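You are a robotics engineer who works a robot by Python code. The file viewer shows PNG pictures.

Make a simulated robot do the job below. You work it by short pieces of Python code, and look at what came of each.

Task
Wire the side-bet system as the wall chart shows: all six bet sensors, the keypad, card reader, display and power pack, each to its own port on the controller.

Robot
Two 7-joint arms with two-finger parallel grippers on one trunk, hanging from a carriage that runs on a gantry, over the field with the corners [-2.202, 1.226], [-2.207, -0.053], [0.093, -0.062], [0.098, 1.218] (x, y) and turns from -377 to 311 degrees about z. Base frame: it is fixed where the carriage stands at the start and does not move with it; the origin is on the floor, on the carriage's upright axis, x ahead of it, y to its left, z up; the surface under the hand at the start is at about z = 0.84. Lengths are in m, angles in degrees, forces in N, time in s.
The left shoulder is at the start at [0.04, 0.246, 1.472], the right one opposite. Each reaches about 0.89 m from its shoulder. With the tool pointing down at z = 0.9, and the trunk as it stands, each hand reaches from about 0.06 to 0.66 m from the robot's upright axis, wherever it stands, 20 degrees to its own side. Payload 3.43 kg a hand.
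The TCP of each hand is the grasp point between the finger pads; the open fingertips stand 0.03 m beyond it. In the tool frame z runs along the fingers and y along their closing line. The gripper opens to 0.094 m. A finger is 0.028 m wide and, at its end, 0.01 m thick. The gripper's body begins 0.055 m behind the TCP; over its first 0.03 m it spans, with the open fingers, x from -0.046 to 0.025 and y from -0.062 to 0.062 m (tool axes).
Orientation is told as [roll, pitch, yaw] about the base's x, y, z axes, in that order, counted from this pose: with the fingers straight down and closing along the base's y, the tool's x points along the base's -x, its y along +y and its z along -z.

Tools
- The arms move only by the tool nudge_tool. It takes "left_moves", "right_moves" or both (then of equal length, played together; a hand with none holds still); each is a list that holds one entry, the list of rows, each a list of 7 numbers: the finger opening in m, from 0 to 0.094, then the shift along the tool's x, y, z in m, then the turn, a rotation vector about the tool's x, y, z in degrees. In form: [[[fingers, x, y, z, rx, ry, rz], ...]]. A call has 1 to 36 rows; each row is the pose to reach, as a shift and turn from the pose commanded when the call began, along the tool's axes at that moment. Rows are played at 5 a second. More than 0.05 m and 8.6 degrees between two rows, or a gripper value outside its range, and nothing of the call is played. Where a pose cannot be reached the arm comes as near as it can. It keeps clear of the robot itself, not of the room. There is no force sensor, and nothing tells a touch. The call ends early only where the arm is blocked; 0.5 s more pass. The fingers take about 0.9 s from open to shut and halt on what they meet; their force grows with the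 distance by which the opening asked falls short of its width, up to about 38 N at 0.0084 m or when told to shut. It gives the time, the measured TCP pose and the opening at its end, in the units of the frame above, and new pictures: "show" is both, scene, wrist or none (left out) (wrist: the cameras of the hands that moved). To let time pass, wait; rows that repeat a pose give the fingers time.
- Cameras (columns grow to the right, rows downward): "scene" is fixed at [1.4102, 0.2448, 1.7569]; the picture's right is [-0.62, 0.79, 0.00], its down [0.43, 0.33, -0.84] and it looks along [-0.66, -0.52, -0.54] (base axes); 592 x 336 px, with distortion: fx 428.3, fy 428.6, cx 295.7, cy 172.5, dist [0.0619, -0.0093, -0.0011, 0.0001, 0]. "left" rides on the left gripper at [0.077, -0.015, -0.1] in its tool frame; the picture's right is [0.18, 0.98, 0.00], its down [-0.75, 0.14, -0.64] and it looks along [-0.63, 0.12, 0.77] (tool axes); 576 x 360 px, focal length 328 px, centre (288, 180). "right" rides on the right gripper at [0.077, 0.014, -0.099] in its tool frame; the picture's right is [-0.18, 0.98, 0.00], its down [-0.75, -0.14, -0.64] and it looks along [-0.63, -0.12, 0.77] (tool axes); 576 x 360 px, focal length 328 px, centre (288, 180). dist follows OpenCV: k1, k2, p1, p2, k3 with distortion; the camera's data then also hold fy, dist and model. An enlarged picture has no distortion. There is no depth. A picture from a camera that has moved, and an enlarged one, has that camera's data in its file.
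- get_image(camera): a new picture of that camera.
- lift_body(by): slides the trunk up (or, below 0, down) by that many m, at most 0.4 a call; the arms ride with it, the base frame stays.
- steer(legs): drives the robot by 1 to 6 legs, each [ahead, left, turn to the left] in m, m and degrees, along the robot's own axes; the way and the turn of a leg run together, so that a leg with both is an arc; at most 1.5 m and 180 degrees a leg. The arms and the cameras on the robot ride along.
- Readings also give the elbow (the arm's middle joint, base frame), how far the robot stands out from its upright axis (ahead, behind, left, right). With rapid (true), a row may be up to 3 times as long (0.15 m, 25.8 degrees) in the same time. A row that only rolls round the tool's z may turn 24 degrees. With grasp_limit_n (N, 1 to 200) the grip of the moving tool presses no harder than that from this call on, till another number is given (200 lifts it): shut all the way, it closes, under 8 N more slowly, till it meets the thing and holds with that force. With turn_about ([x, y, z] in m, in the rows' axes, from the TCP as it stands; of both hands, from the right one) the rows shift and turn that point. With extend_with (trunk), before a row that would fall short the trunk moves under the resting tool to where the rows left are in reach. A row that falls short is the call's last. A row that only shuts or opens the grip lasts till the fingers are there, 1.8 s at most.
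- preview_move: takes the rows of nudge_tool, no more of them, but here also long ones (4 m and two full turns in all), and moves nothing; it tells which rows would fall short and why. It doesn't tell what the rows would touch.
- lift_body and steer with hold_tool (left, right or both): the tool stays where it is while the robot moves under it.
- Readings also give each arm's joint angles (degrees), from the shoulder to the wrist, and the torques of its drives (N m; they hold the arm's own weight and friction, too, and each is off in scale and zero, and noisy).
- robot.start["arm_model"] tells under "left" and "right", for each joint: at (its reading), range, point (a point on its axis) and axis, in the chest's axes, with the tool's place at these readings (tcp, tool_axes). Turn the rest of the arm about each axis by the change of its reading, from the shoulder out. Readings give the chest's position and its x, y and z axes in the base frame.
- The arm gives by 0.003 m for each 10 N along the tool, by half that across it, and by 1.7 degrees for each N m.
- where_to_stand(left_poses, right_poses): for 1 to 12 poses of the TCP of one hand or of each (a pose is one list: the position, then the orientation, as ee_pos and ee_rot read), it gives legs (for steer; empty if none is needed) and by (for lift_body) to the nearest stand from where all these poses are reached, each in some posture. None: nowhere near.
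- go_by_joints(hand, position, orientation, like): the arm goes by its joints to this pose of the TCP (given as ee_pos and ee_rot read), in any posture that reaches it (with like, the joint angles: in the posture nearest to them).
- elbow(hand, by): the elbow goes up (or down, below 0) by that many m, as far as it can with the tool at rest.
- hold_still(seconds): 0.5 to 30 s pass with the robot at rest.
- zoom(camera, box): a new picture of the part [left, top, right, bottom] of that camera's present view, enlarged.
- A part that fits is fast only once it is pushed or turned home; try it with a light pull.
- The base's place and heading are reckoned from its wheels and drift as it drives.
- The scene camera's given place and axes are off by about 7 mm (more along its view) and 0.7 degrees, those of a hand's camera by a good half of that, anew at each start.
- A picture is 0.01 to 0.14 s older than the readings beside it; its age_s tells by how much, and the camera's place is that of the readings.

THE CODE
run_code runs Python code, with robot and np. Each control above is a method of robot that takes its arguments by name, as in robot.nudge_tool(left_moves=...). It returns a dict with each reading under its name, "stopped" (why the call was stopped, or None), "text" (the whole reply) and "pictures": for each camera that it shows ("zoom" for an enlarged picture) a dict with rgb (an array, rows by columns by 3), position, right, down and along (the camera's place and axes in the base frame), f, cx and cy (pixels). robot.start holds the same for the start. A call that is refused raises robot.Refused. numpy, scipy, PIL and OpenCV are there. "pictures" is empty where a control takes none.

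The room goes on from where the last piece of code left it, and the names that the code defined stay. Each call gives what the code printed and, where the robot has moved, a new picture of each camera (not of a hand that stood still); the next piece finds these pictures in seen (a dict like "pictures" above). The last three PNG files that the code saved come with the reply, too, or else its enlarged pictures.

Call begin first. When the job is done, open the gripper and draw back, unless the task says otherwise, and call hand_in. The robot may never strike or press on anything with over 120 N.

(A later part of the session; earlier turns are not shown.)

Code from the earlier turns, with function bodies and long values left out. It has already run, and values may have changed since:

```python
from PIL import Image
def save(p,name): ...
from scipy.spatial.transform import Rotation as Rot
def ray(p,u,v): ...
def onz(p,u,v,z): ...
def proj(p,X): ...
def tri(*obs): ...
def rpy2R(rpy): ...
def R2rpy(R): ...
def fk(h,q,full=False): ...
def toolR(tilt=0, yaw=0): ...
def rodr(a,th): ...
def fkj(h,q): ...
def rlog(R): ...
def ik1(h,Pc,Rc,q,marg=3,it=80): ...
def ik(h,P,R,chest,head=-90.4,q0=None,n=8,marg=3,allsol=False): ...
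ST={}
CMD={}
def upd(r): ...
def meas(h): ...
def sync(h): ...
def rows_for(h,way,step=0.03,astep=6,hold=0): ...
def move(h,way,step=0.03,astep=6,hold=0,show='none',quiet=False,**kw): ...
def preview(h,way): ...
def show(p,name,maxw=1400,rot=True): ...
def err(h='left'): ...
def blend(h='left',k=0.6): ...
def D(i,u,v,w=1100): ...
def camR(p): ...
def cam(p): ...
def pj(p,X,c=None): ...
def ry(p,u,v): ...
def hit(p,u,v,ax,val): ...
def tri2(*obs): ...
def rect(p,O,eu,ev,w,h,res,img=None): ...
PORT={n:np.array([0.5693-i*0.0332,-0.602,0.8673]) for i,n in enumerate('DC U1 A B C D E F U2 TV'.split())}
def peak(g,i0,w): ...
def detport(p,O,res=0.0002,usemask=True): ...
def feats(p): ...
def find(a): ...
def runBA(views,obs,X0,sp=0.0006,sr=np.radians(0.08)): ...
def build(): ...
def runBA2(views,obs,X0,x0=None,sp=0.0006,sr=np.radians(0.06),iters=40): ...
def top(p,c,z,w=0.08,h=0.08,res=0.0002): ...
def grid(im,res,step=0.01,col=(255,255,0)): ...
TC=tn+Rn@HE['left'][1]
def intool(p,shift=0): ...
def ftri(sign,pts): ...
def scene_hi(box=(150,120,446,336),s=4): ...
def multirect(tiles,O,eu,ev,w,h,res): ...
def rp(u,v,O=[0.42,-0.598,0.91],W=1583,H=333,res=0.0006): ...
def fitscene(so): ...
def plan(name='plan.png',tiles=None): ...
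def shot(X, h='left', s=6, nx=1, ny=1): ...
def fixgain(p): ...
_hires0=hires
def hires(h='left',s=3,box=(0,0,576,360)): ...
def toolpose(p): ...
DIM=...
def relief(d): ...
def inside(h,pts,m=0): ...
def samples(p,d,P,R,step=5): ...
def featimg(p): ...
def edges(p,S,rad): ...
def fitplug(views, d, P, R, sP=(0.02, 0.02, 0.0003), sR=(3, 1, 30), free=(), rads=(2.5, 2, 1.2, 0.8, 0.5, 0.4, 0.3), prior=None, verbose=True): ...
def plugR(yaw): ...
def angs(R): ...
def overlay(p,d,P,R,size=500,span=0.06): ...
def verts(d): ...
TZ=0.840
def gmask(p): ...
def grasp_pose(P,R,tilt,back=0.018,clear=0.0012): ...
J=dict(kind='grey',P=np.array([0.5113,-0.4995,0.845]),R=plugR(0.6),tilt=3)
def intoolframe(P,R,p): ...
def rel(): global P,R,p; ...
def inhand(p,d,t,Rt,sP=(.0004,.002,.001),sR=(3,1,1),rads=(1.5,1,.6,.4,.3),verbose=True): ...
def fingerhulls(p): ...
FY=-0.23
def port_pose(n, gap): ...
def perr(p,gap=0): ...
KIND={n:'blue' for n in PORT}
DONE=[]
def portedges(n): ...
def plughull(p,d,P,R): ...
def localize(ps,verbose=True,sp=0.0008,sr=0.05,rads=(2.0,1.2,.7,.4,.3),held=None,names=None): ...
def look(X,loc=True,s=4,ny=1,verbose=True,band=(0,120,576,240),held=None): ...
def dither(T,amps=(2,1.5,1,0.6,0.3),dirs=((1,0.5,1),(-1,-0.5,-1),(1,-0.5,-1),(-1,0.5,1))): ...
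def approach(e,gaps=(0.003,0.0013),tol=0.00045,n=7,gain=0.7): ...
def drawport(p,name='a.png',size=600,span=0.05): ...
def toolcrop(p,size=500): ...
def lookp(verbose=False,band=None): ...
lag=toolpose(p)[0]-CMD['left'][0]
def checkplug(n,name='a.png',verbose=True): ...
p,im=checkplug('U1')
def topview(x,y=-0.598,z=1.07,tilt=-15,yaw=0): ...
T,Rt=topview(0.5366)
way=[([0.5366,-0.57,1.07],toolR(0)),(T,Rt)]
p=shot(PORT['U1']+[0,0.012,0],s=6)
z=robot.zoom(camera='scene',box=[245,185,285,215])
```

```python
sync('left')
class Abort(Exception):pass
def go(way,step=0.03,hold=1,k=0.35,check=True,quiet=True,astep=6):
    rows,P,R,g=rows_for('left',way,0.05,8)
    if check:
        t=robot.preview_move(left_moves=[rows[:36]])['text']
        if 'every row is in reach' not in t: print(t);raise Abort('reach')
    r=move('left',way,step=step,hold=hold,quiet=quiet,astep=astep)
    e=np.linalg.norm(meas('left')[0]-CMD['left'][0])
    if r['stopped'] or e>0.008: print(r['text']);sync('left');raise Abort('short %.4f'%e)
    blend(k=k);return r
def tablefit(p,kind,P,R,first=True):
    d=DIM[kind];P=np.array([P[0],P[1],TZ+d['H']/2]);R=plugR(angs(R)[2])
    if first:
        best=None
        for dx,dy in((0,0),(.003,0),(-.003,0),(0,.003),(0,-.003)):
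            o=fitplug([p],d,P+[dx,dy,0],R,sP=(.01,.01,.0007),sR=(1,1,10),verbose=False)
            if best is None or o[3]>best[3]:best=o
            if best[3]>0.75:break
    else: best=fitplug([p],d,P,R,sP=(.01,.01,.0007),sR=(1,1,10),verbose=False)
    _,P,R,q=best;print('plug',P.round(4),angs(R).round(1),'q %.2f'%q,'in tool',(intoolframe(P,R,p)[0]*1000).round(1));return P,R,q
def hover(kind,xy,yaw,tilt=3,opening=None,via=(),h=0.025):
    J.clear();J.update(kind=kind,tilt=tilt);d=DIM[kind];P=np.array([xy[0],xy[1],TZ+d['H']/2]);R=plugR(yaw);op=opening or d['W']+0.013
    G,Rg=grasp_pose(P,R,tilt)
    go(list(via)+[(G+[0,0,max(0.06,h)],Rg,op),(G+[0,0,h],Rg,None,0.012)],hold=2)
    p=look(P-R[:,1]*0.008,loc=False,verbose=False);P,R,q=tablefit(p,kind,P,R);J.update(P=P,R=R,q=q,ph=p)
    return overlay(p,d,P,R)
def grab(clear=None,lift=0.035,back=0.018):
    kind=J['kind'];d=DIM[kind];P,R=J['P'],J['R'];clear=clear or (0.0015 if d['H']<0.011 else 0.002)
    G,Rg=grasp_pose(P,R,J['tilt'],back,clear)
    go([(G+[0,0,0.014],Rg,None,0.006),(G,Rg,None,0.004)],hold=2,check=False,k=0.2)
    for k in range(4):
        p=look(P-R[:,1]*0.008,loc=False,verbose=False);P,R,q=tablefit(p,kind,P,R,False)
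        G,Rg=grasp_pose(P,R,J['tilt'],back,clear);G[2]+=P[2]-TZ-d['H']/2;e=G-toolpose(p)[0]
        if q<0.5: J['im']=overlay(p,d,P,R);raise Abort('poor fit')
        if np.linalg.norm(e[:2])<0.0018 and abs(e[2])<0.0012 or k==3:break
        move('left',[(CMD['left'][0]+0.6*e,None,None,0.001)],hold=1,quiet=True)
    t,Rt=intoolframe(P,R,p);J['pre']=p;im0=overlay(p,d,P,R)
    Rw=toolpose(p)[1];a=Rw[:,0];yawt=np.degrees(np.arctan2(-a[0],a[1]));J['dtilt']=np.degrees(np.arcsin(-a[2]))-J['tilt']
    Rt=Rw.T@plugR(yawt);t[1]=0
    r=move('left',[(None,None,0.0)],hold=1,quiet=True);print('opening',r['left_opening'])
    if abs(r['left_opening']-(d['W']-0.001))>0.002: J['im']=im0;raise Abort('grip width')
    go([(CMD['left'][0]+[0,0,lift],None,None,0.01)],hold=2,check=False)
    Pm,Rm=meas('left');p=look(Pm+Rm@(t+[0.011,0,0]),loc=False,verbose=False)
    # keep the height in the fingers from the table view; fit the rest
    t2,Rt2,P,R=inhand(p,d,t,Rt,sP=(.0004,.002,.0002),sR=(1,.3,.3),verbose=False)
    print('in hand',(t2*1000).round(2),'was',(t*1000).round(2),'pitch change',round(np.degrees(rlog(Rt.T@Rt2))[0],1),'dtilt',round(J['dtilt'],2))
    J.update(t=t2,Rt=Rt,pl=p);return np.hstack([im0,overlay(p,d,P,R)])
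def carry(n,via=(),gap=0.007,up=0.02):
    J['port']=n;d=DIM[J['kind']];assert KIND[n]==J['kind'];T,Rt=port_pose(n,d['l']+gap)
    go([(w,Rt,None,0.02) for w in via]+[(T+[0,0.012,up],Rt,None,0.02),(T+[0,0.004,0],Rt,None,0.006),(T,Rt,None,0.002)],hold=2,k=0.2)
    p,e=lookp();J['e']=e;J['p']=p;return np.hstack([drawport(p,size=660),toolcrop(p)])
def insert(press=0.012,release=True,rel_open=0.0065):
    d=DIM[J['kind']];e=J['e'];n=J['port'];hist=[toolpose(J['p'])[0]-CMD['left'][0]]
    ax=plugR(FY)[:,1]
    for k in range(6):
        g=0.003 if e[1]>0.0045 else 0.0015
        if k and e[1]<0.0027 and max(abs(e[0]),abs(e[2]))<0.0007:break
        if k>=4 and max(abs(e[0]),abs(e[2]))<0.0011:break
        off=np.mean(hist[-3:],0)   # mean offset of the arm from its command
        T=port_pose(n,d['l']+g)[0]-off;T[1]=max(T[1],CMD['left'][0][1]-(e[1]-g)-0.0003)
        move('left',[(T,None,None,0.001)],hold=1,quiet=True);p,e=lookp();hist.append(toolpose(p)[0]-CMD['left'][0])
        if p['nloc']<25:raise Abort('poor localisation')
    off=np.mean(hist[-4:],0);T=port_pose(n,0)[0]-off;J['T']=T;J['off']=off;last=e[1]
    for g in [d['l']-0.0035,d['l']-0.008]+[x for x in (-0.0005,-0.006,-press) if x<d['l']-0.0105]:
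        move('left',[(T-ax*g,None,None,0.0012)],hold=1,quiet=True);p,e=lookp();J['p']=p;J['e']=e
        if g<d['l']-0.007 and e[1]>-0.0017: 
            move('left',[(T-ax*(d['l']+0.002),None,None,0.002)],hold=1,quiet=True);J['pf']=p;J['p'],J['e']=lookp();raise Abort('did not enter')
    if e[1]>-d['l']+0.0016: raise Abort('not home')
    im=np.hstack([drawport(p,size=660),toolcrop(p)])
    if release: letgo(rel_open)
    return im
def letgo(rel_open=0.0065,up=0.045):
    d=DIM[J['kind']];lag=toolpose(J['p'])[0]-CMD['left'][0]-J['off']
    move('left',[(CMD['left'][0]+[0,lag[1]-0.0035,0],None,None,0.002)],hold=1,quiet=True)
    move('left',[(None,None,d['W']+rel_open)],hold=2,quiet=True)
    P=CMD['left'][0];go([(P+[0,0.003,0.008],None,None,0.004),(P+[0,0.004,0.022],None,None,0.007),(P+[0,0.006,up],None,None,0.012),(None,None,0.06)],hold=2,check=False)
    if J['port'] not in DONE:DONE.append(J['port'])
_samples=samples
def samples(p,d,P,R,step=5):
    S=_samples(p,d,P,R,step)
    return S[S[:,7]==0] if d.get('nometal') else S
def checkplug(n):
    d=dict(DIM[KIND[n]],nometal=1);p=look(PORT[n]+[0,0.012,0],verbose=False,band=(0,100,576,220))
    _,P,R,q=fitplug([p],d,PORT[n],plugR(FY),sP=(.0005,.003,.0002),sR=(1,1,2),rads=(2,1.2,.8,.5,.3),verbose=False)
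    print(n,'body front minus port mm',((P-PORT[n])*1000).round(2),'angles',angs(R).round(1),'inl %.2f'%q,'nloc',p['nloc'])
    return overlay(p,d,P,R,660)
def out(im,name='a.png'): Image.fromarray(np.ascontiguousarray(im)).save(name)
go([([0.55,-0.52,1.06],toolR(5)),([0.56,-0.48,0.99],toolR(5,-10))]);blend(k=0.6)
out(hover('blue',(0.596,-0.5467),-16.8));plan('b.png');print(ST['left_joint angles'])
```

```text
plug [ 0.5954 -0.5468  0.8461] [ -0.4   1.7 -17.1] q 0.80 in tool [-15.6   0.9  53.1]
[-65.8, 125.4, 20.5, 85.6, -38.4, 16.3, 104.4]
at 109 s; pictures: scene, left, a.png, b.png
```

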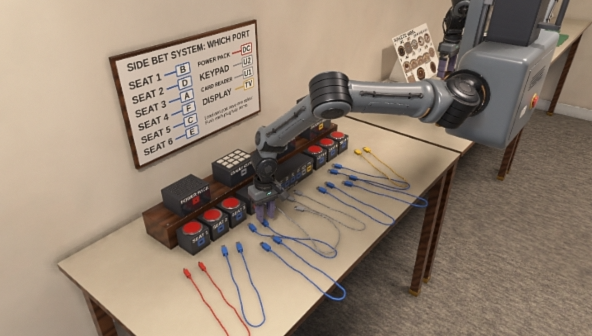

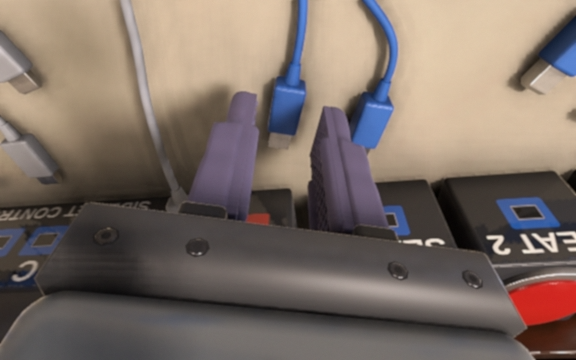

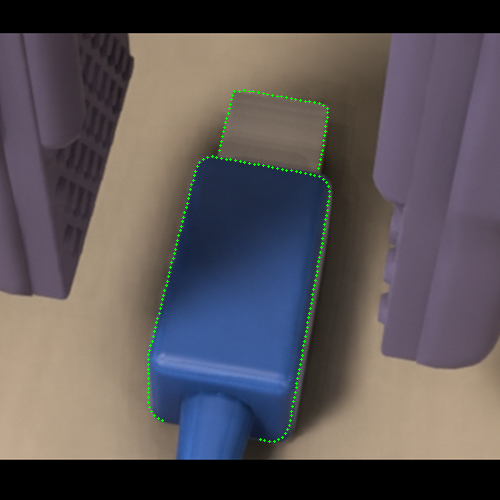

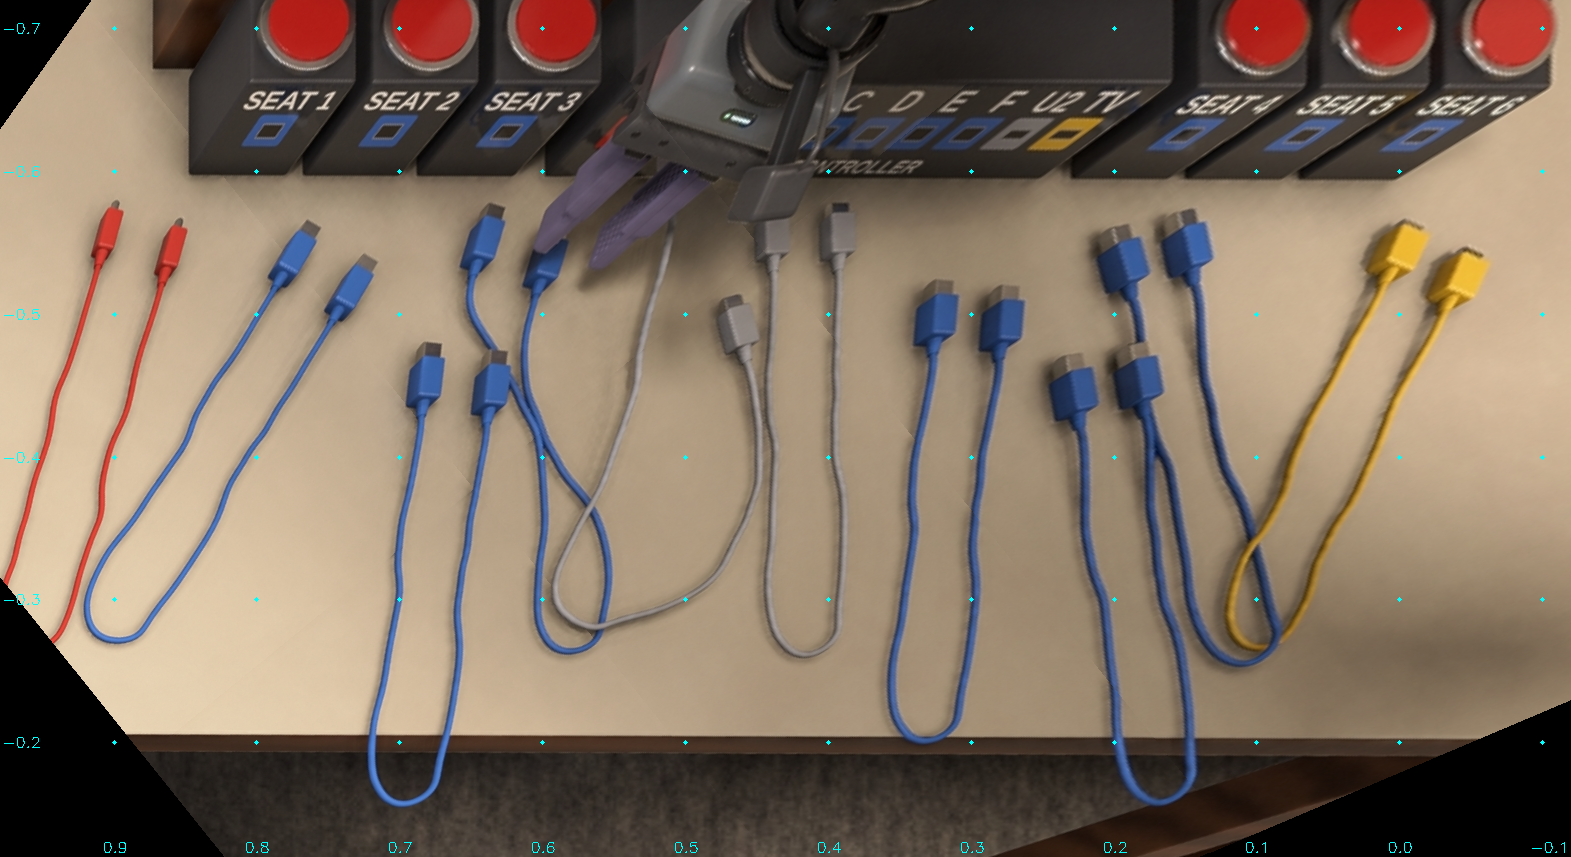

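```python
out(grab(lift=0.055))
out(carry('A',up=0.028),'b.png')
```

```text
plug [ 0.5961 -0.5471  0.846 ] [ -0.5   0.6 -17.4] q 0.88 in tool [-17.2   0.4  28.2]
plug [ 0.5962 -0.547   0.8464] [ -0.6   0.3 -17.3] q 0.90 in tool [-18.   -0.3  27. ]
opening 0.0147
in hand [-18.41   0.32  27.04] was [-17.96   0.    27.  ] pitch change -0.1 dtilt -0.1
tip (x,gap,z) [-0.39  5.66 -0.2 ] act-cmd [-0.5 -1.   0.1] rot [-0.  -0.3 -0.1] n 405 tq [-2.39, 0.26, -0.42]
at 117 s; pictures: scene, left, a.png, b.png
```

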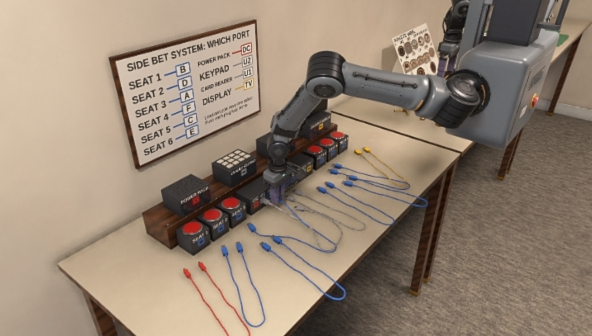

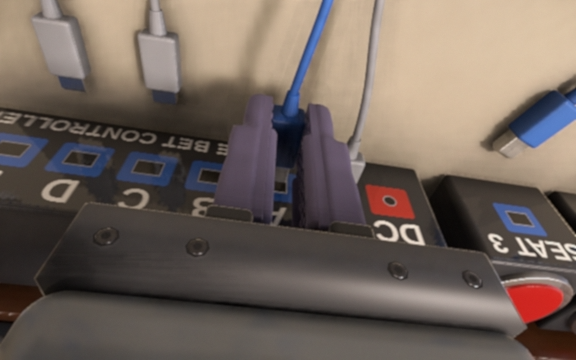

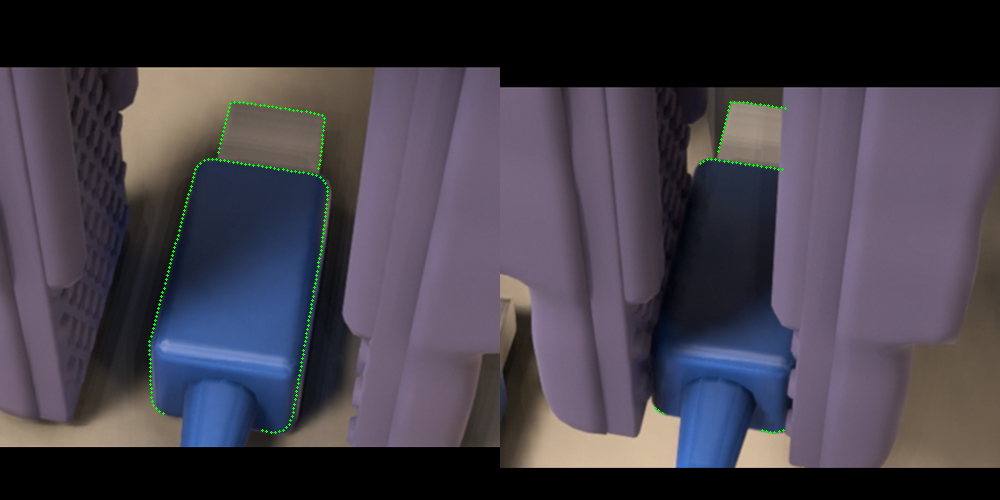

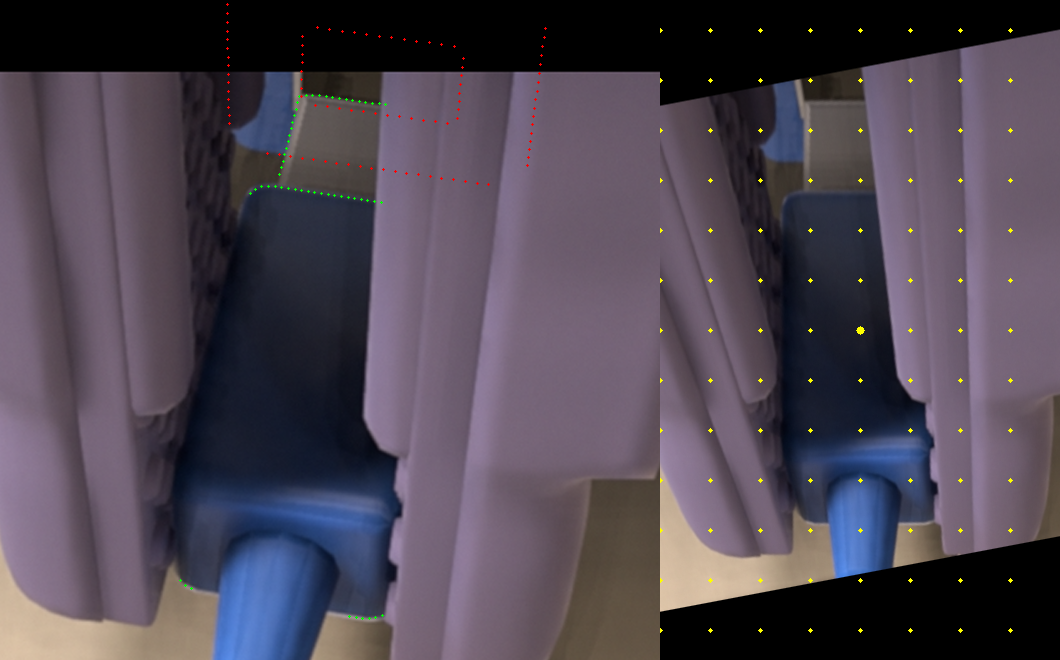

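```python
def lookp(verbose=False,band=None):
    P,R=CMD['left'];Pm,Rm=meas('left')
    p=look(Pm+Rm@(J['t']+[0.006,0,0]),verbose=verbose,held=(DIM[J['kind']],J['t'],J['Rt']),band=band or J.get('band',(0,120,576,240)))
    Pt,Rt=toolpose(p);e=perr(p)
    print('tip (x,gap,z)',(e*1000).round(2),'act-cmd',((Pt-P)*1000).round(1),'rot',np.degrees(rlog(Rt@toolR(J['tilt']+J.get('dtilt',0),FY).T)).round(1),'n',p['nloc'],'tq',ST['left_joint torques'][3:6])
    return p,e
im=insert();out(np.hstack([im,checkplug('A')]))
```

```text
tip (x,gap,z) [0.41 3.29 0.67] act-cmd [-0.1 -0.7  0.7] rot [-0.1 -0.3 -0.1] n 414 tq [-2.21, 0.25, -0.37]
tip (x,gap,z) [0.66 1.66 0.36] act-cmd [ 0.3 -0.7  0.7] rot [-0.  -0.3 -0.1] n 408 tq [-2.94, 0.38, -0.23]
tip (x,gap,z) [ 0.41 -2.54 -0.4 ] act-cmd [0.3 0.2 0.1] rot [-0.  -0.2 -0.1] n 406 tq [-3.9, 0.6, -0.72]
tip (x,gap,z) [ 0.36 -6.56 -0.36] act-cmd [0.2 0.6 0.2] rot [ 0.1 -0.3 -0.2] n 415 tq [-4.87, 1.04, -0.93]
tip (x,gap,z) [ 0.34 -8.19 -0.41] act-cmd [0.2 3.8 0.3] rot [ 0.5 -0.3 -0.1] n 377 tq [-6.3, 1.91, -1.8]
tip (x,gap,z) [  0.2  -12.69  -0.41] act-cmd [0.  4.7 0.4] rot [ 0.6 -0.3 -0.1] n 361 tq [-6.67, 1.89, -1.9]
tip (x,gap,z) [  0.19 -12.73  -0.4 ] act-cmd [ 0.3 10.7  0.4] rot [ 0.5  0.3 -0.1] n 358 tq [-8.47, 2.04, -2.42]
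A body front minus port mm [ 0.15 -0.61  0.07] angles [-0.3 -0.9 -1.1] inl 0.76 nloc 278
at 130 s; pictures: scene, left, a.png
```

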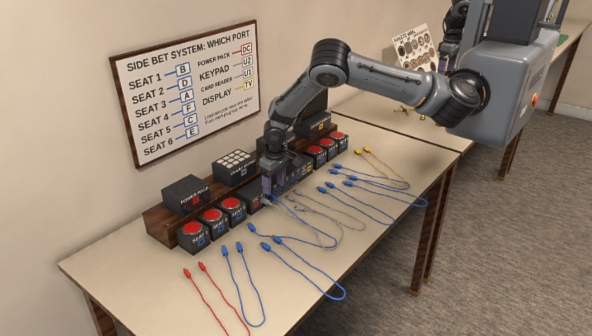

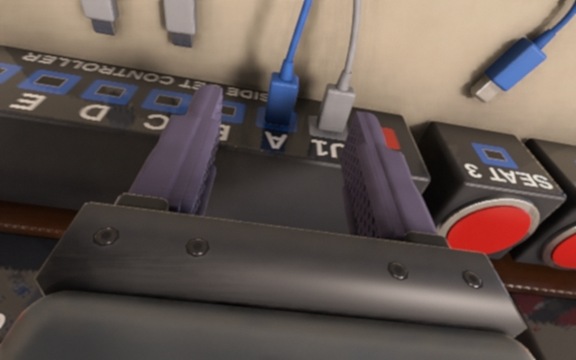

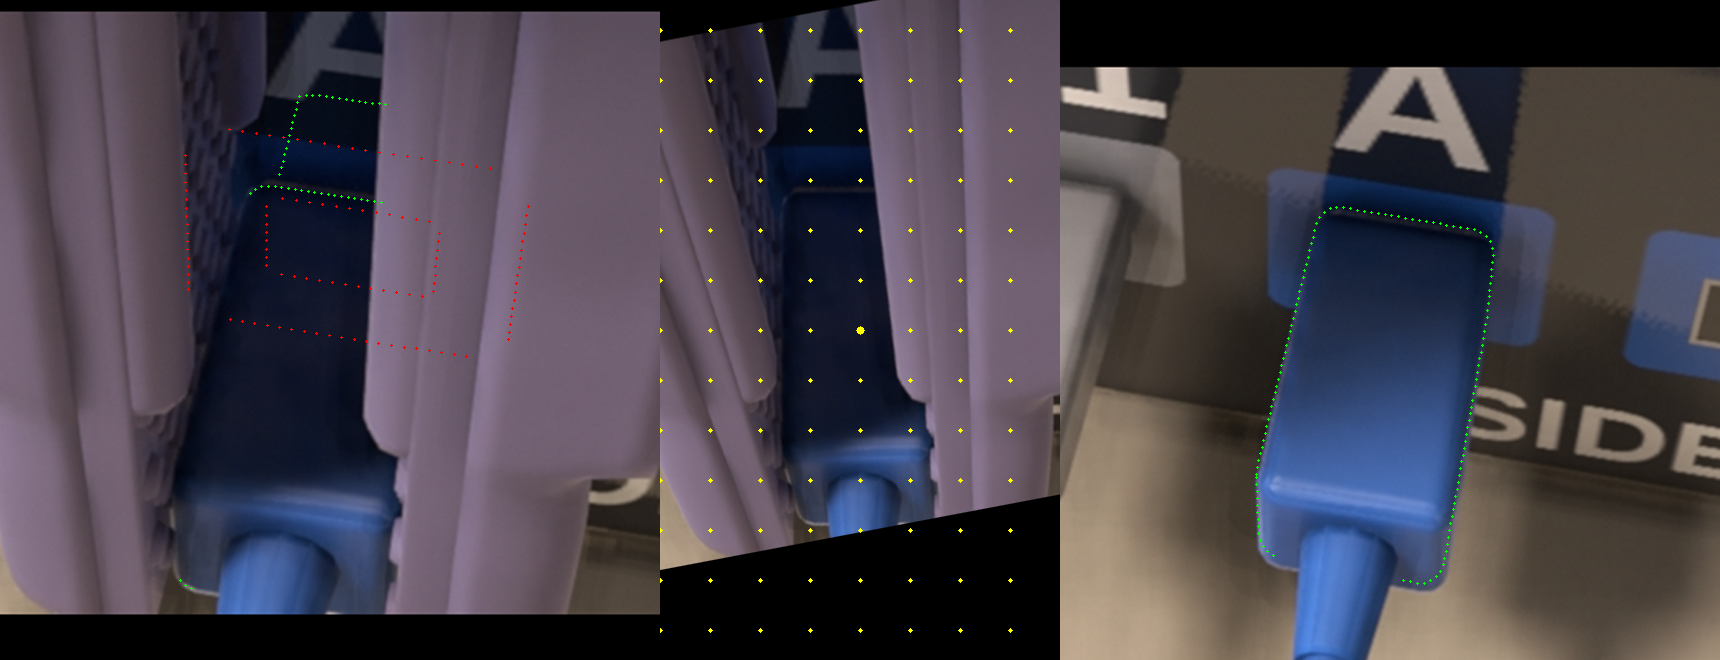

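```python
ODO=[np.eye(3),np.zeros(3)]
def meas(h): return ODO[0]@np.array(ST[h+'_ee_pos'])+ODO[1],ODO[0]@rpy2R(ST[h+'_ee_rot'])
_hires00=_hires0
def _hires0(h='left',s=3,box=(0,0,576,360)):
    p=_hires00(h,s,box);p['position']=ODO[0]@np.array(p['position'])+ODO[1]
    for k in('right','down','along'):p[k]=ODO[0]@np.array(p[k])
    return p
def register(poses):
    A=[];B=[];yaw=[]
    for P,R in poses:
        go([(P,R,0.094)],hold=2);p=hires(s=3,box=(0,0,576,240));C0,R0=cam(p)
        ob=localize(p,sp=0.01,sr=0.4,rads=(6,4,2.5,1.5,.8,.4,.3));C,R=cam(p)
        A.append(C0);B.append(C);yaw.append(rlog(R@R0.T)[2])
    Rz=Rot.from_euler('z',np.mean(yaw)).as_matrix();t=np.mean(B,0)-Rz@np.mean(A,0);dz=t[2];t[2]=0
    print('yaw',np.degrees(yaw).round(2),'shift',((np.mean(B,0)-np.mean(A,0))*1000).round(1))
    ODO[0]=Rz@ODO[0];ODO[1]=Rz@ODO[1]+t;P,R=CMD['left'];CMD['left']=(Rz@P+t,Rz@R);return p
def shift_base(dx):
    r=upd(robot.steer(legs=[[0,dx,0]]));print(r['stopped'],r['robot x, y, heading'],r['chest position']);sync('left');sync('right')
go([([0.52,-0.50,1.0],toolR(10)),([0.55,-0.46,1.03],toolR(15))])
shift_base(-0.175)
p=register([([0.40,-0.47,1.0],toolR(18)),([0.28,-0.47,1.0],toolR(18))]);VM=[p]
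show(p,'a.png');plan('b.png');
```

```text
None [-0.0881, -0.0526, -90.7] [-0.0881, -0.0532, 1.3009]
loc [('A', 14), ('B', 94), ('C', 94), ('D', 79), ('DC', 36), ('E', 94), ('F', 94), ('S2', 16), ('S3', 73), ('S4', 85), ('TV', 39)] inl 0.79 [-0.02 -0.12 -0.28] [-0.08  0.04 -0.  ] sd [0.07 0.3  0.36]
loc [('A', 27), ('B', 84), ('C', 12), ('DC', 52), ('E', 80), ('F', 94), ('S5', 94), ('TV', 96), ('U1', 29), ('U2', 90)] inl 0.81 [ 0.33 -0.05 -0.54] [-0.19  0.07  0.02] sd [0.08 0.33 0.38]
yaw [-0.    0.02] shift [ 0.2 -0.1 -0.4]
at 137 s; pictures: scene, right, left, a.png, b.png
```

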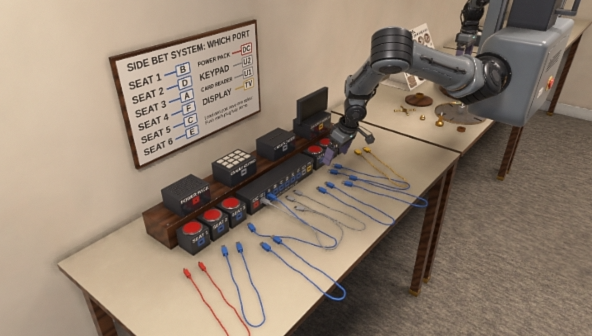

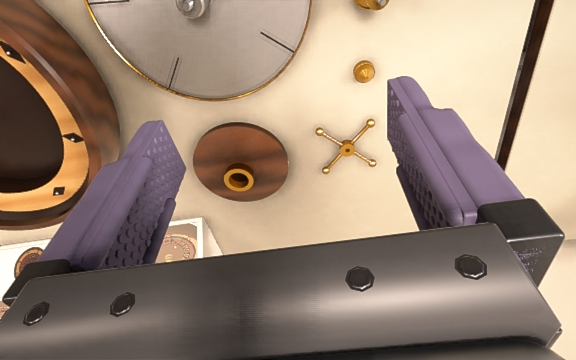

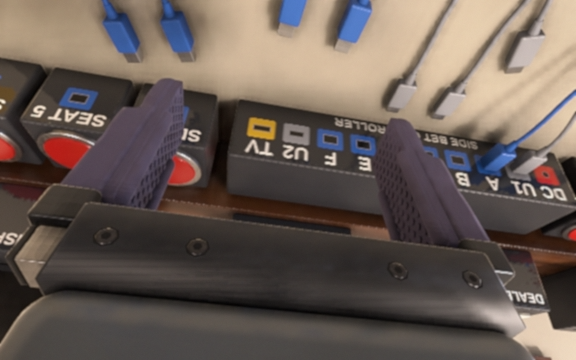

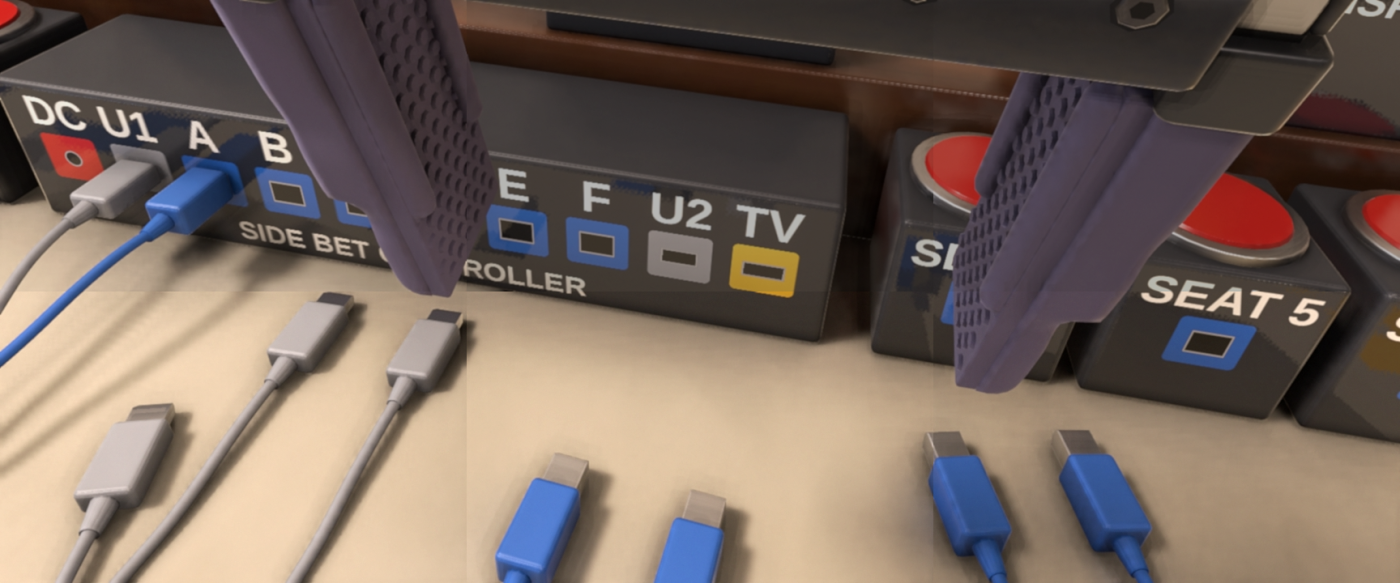

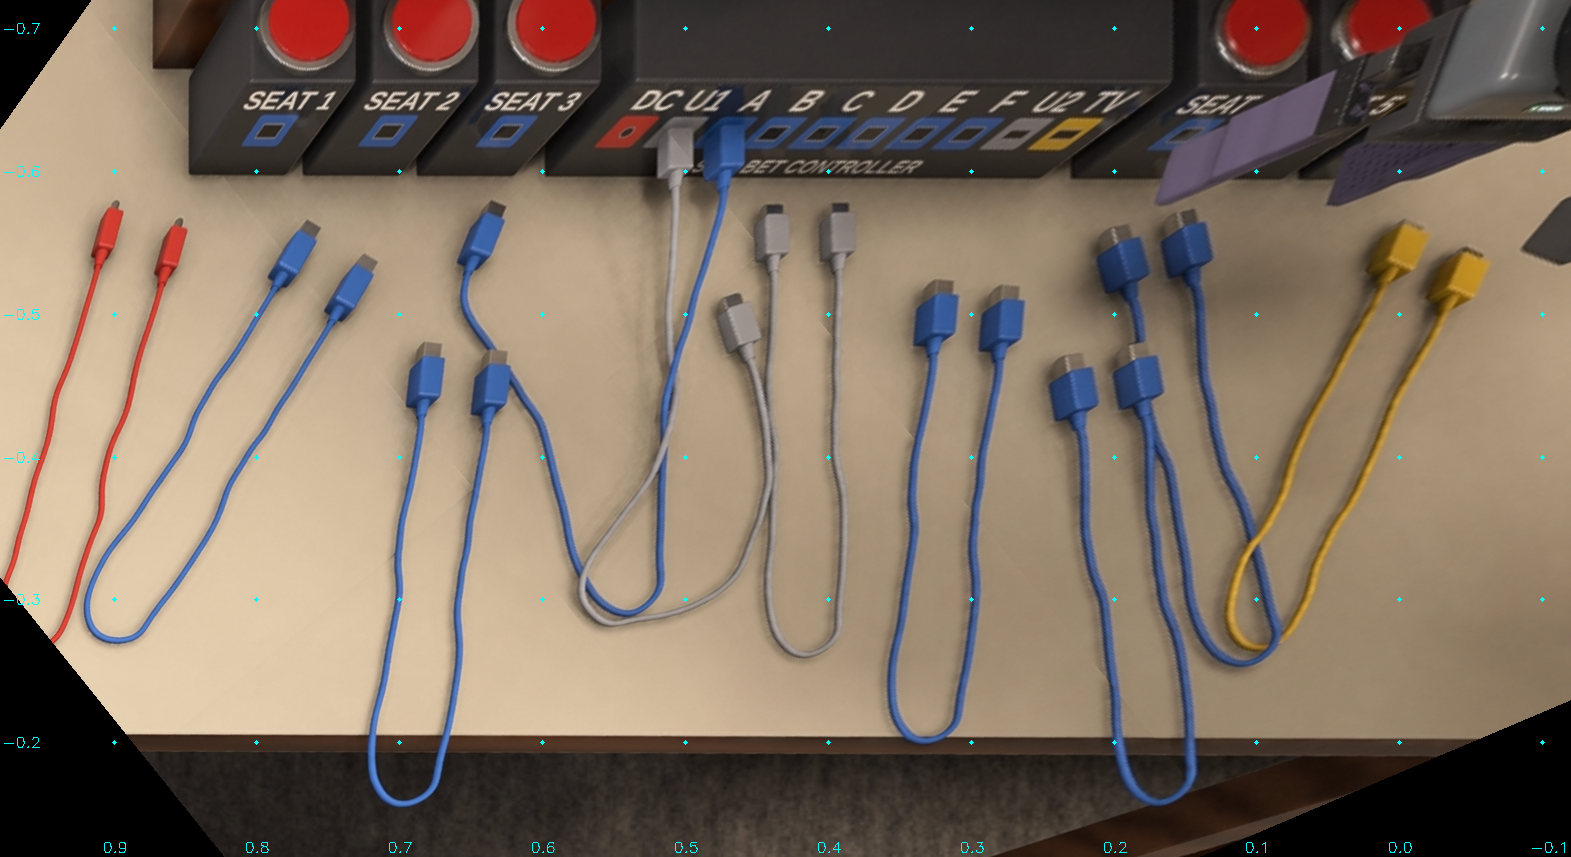

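```python
def locate(kind,u,v,yaw,tiles):
    # (u,v): middle of the plug's body in the plan picture
    d=DIM[kind];X=np.array([0.43-(u-1571/2)*0.0007,-0.42+(v-857/2)*0.0007,0.845]);t0=tiles[0]
    X=hit(t0,*pj(t0,X),2,TZ+d['H']/2);R=plugR(yaw);P=X+R[:,1]*d['L']/2
    t=max(tiles,key=lambda t:min(*pj(t,X),*(np.array([592,335])-pj(t,X))))
    _,P2,R2,q=fitplug([t],d,P,R,sP=(.01,.01,.0002),sR=(.5,.5,15),rads=(4,3,2,1.5,1.2),verbose=False)
    print('located',P.round(4),'->',P2.round(4),angs(R2)[2].round(1),round(q,2));return P2[:2],angs(R2)[2]
tl=scene_hi()
xy,yaw=locate('blue',935,320,-4,tl)
out(hover('blue',xy,yaw))
if J['q']>0.65:
    out(grab(lift=0.035))
    out(carry('F',up=0.006),'b.png')
```

```text
located [ 0.3267 -0.5082  0.847 ] -> [ 0.3263 -0.5074  0.847 ] -5.5 0.37
plug [ 0.326  -0.5082  0.8467] [-1.   0.6 -4.7] q 0.87 in tool [-18.9  -3.1  50.9]
plug [ 0.3253 -0.5066  0.8469] [-0.8  0.2 -4.4] q 0.96 in tool [-17.7  -0.4  25.6]
opening 0.0148
in hand [-17.92   0.02  25.66] was [-17.68   0.    25.62] pitch change -0.6 dtilt -0.21
tip (x,gap,z) [-0.14  6.22  0.82] act-cmd [-0.3 -0.5  0.7] rot [ 0.  -0.2  0.1] n 450 tq [-2.01, 0.29, -0.35]
at 144 s; pictures: scene, left, a.png, b.png
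```

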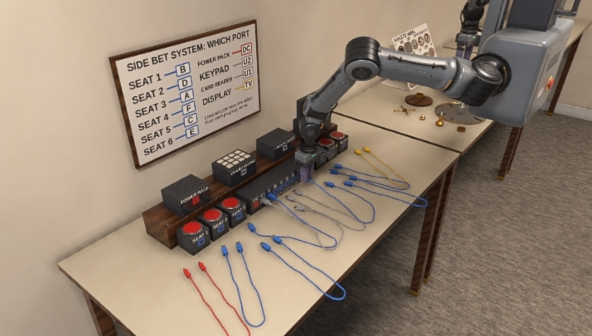

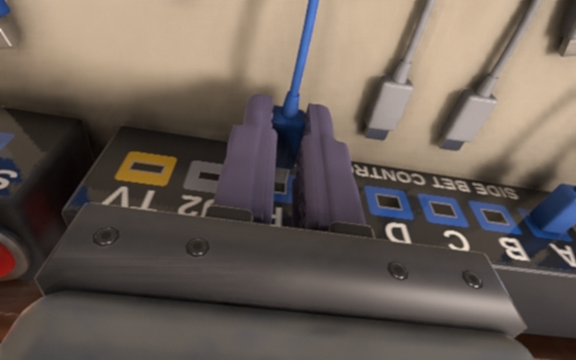

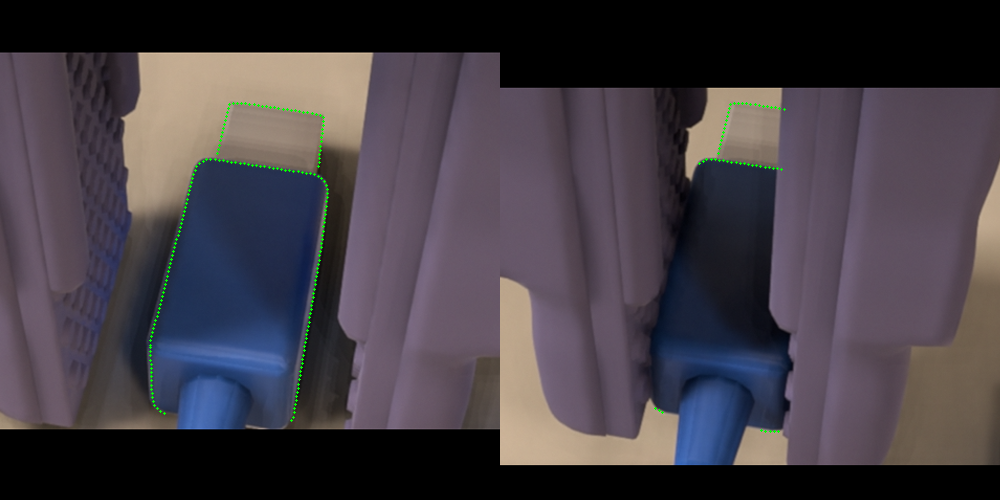

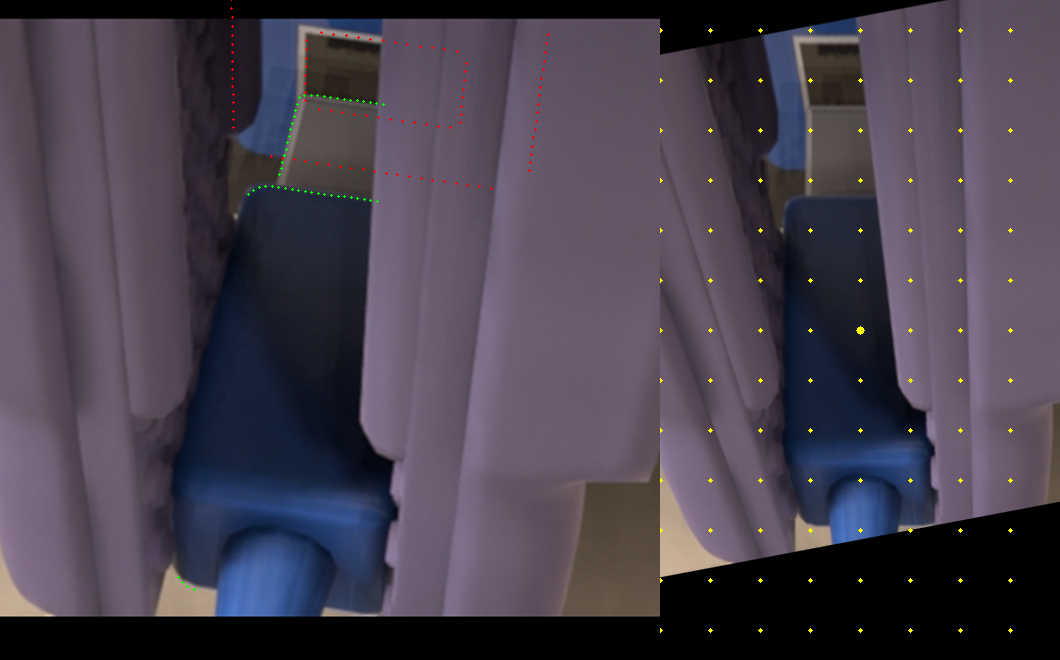

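```python
im=insert();out(np.hstack([im,checkplug('F')]))
out(hover('grey',(0.393,-0.568),0,tilt=3,via=[([0.37,-0.55,0.945],None)],h=0.03),'b.png');tl=plan('c.png')
```

```text
tip (x,gap,z) [-0.13  2.8   0.6 ] act-cmd [-0.6 -0.7  1.3] rot [-0.  -0.2  0.1] n 457 tq [-2.25, 0.32, -0.38]
tip (x,gap,z) [0.33 0.93 0.11] act-cmd [-0.2 -1.2  1.2] rot [ 0.  -0.2  0. ] n 411 tq [-3.3, 0.29, -0.27]
tip (x,gap,z) [ 0.21 -1.86  0.32] act-cmd [-0.2  0.9  1.3] rot [-0.1 -0.   0. ] n 414 tq [-3.69, 0.53, -0.62]
tip (x,gap,z) [ 0.16 -5.2   0.45] act-cmd [-0.3  2.   1.6] rot [ 0.1 -0.1  0. ] n 402 tq [-3.86, 0.83, -0.85]
tip (x,gap,z) [ 0.21 -7.48  0.37] act-cmd [-0.2  4.6  1.6] rot [ 0.3 -0.   0. ] n 397 tq [-6.47, 1.31, -1.81]
tip (x,gap,z) [  0.23 -11.45   0.37] act-cmd [-0.1  6.   1.8] rot [ 0.6 -0.   0. ] n 387 tq [-7.21, 1.24, -1.89]
tip (x,gap,z) [  0.2  -11.88   0.37] act-cmd [-0.2 11.5  1.9] rot [ 0.7 -0.1  0.1] n 391 tq [-7.24, 1.66, -1.91]
F body front minus port mm [ 0.4   0.04 -0.03] angles [ 0.1  1.  -0.3] inl 0.78 nloc 495
plug [ 0.3939 -0.5675  0.8448] [-1.3 -0.6  1.1] q 0.97 in tool [-19.   -0.6  60.2]
at 159 s; pictures: scene, left, a.png, b.png, c.png
```

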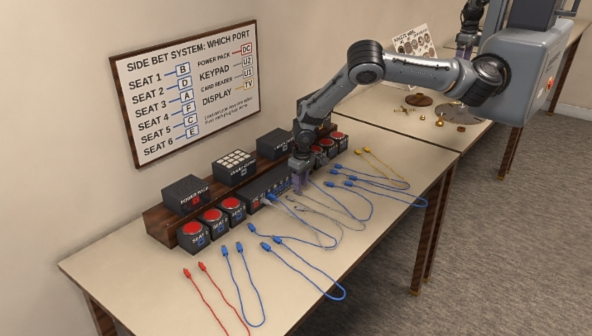

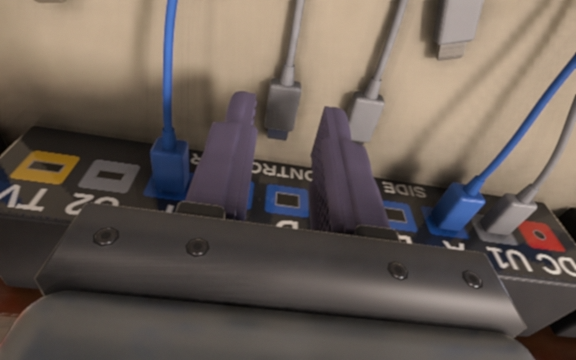

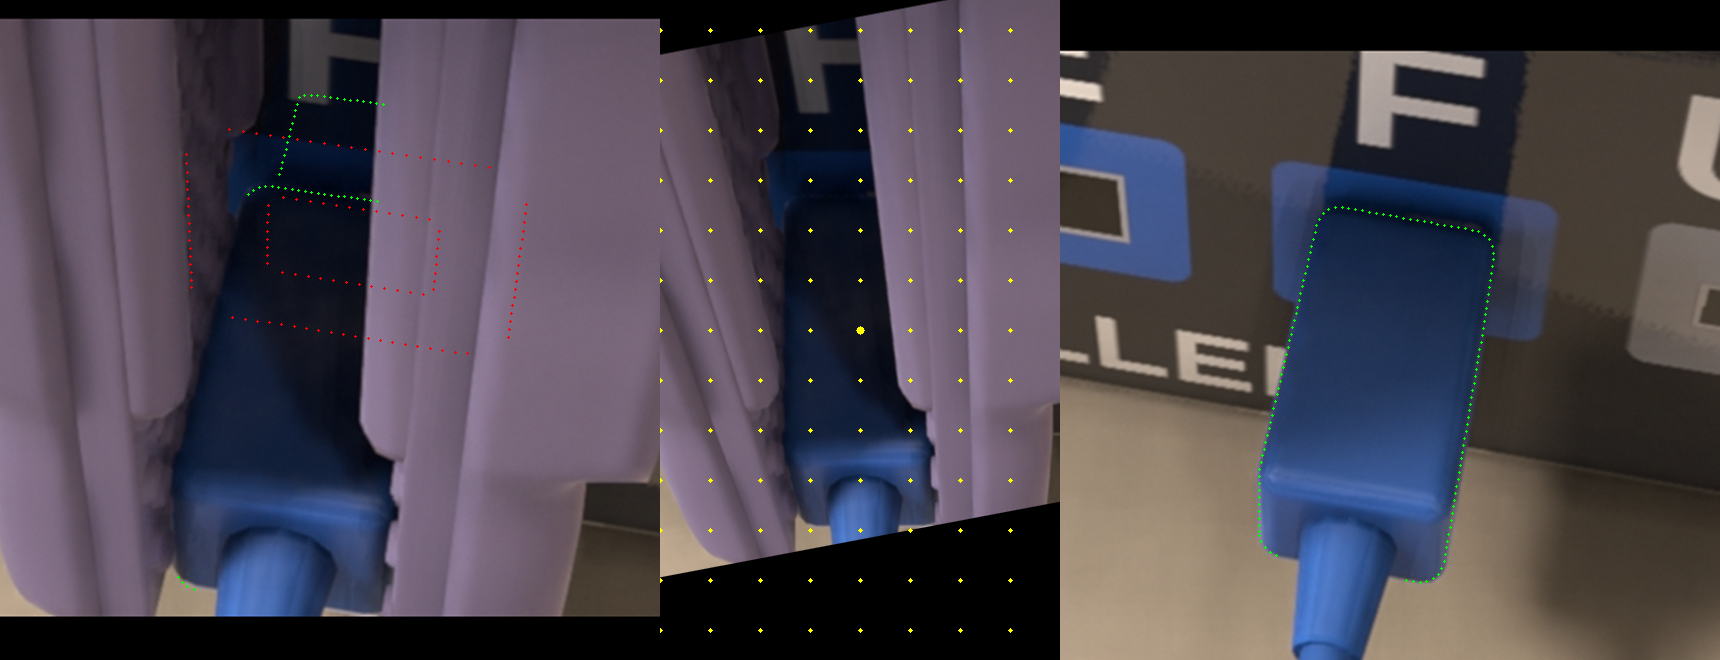

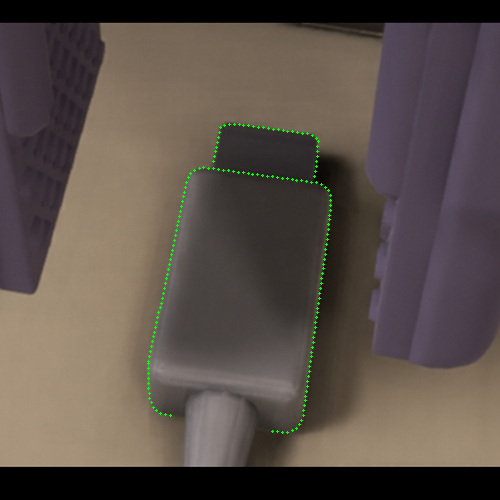

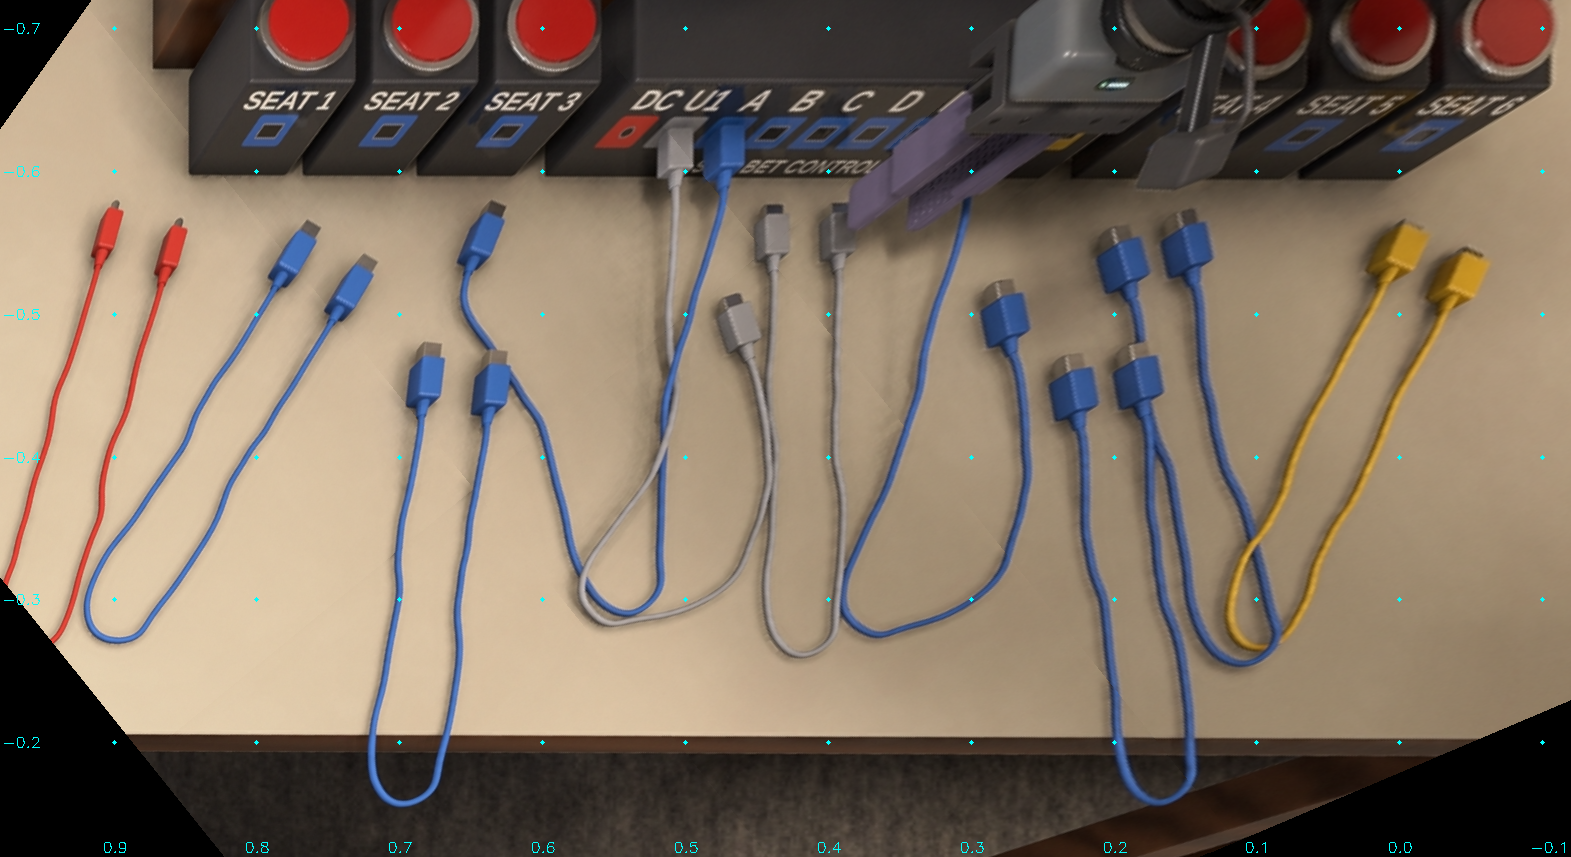

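```python
def insert(press=0.012,release=True,rel_open=0.0065):
    d=DIM[J['kind']];e=J['e'];n=J['port'];hist=[toolpose(J['p'])[0]-CMD['left'][0]]
    ax=plugR(FY)[:,1]
    for k in range(6):
        g=0.003 if e[1]>0.0045 else 0.0015
        if k and e[1]<0.0033 and max(abs(e[0]),abs(e[2]))<0.0007:break
        if k>=4 and max(abs(e[0]),abs(e[2]))<0.0011:break
        off=np.mean(hist[-3:],0)   # mean offset of the arm from its command
        T=port_pose(n,d['l']+g)[0]-off;T[1]=max(T[1],CMD['left'][0][1]-(e[1]-g)-0.0003)
        move('left',[(T,None,None,0.001)],hold=1,quiet=True);p,e=lookp();hist.append(toolpose(p)[0]-CMD['left'][0])
        if p['nloc']<25:raise Abort('poor localisation')
    off=np.mean(hist[-4:],0);T=port_pose(n,0)[0]-off;J['T']=T;J['off']=off;last=e[1]
    for g in [d['l']-0.0035,d['l']-0.008,-0.005,-press,-press-0.004,-press-0.008]:
        move('left',[(T-ax*g,None,None,0.0012)],hold=1,quiet=True);p,e=lookp();J['p']=p;J['e']=e
        if g<d['l']-0.007 and e[1]>-0.0017: 
            move('left',[(T-ax*(d['l']+0.002),None,None,0.002)],hold=1,quiet=True);J['pf']=p;J['p'],J['e']=lookp();raise Abort('did not enter')
        if g<=-press and abs(e[1]-last)<0.00015 and e[1]<-d['l']+0.0016:break
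        last=e[1]
    if e[1]>-d['l']+0.0016: raise Abort('not home')
    im=np.hstack([drawport(p,size=660),toolcrop(p)])
    if release: letgo(rel_open)
    return im
out(grab(lift=0.058))
out(carry('U2',up=0.028),'b.png')
```

```text
plug [ 0.3941 -0.5674  0.8454] [-1.3 -0.7  1. ] q 0.97 in tool [-20.1  -1.1  33.5]
plug [ 0.3936 -0.5676  0.8461] [-0.9 -0.8  1. ] q 0.97 in tool [-20.    1.2  33.7]
plug [ 0.3936 -0.5676  0.8461] [-1.  -0.8  1. ] q 0.98 in tool [-20.1   1.1  33.7]
plug [ 0.3937 -0.5668  0.8455] [-1.1 -0.5  1. ] q 0.98 in tool [-19.2   1.9  33.3]
opening 0.0159
clock: 166.3
left_ee_pos: [0.392, -0.5452, 0.9359]
left_ee_rot: [0.0, -3.4, -89.2]
left_opening: 0.0159
left_joint angles: [-56.3, 140.5, 2.1, 92.1, -22.3, 21.0, 138.6]
left_joint torques: [16.28, 6.11, 4.5, -3.83, 0.37, -0.24, 0.21]
left_elbow: [0.3688, -0.3332, 1.4208]
right_ee_pos: [-0.5588, -0.3723, 1.1444]
right_ee_rot: [0.0, 0.1, -90.7]
right_opening: 0.0938
right_joint angles: [7.5, 121.8, -8.9, 125.0, -70.6, 25.3, 124.8]
right_joint torques: [6.22, 13.93, 9.62, -3.44, -0.19, -0.02, -0.08]
right_elbow: [-0.6235, -0.0934, 1.4783]
left joints allow a turn about the tool's z of: [310.0, -50.0]
trunk travel left (down, up): [-0.454, 0.327]
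robot x, y, heading: [-0.0916, -0.0524, -90.7]
stands out: [0.535, 0.094, 0.54, 0.619]
chest position: [-0.0886, -0.0525, 1.3007]
chest axes: [[-0.0115, -0.9999, 0.0], [0.9999, -0.0115, -0.0001], [0.0001, 0.0, 1.0]]
Traceback (most recent call last):
  File "code50", line 23, in <module>
    out(grab(lift=0.058))
        ~~~~^^^^^^^^^^^^
  File "code44", line 43, in grab
    go([(CMD['left'][0]+[0,0,lift],None,None,0.01)],hold=2,check=False)
    ~~^^^^^^^^^^^^^^^^^^^^^^^^^^^^^^^^^^^^^^^^^^^^^^^^^^^^^^^^^^^^^^^^^
  File "code44", line 10, in go
    if r['stopped'] or e>0.008: print(r['text']);sync('left');raise Abort('short %.4f'%e)
                                                              ^^^^^^^^^^^^^^^^^^^^^^^^^^^
Abort: short 0.0159
at 166 s; pictures: scene, left, 592_zoom.png, 594_zoom.png, 596_zoom.png
```

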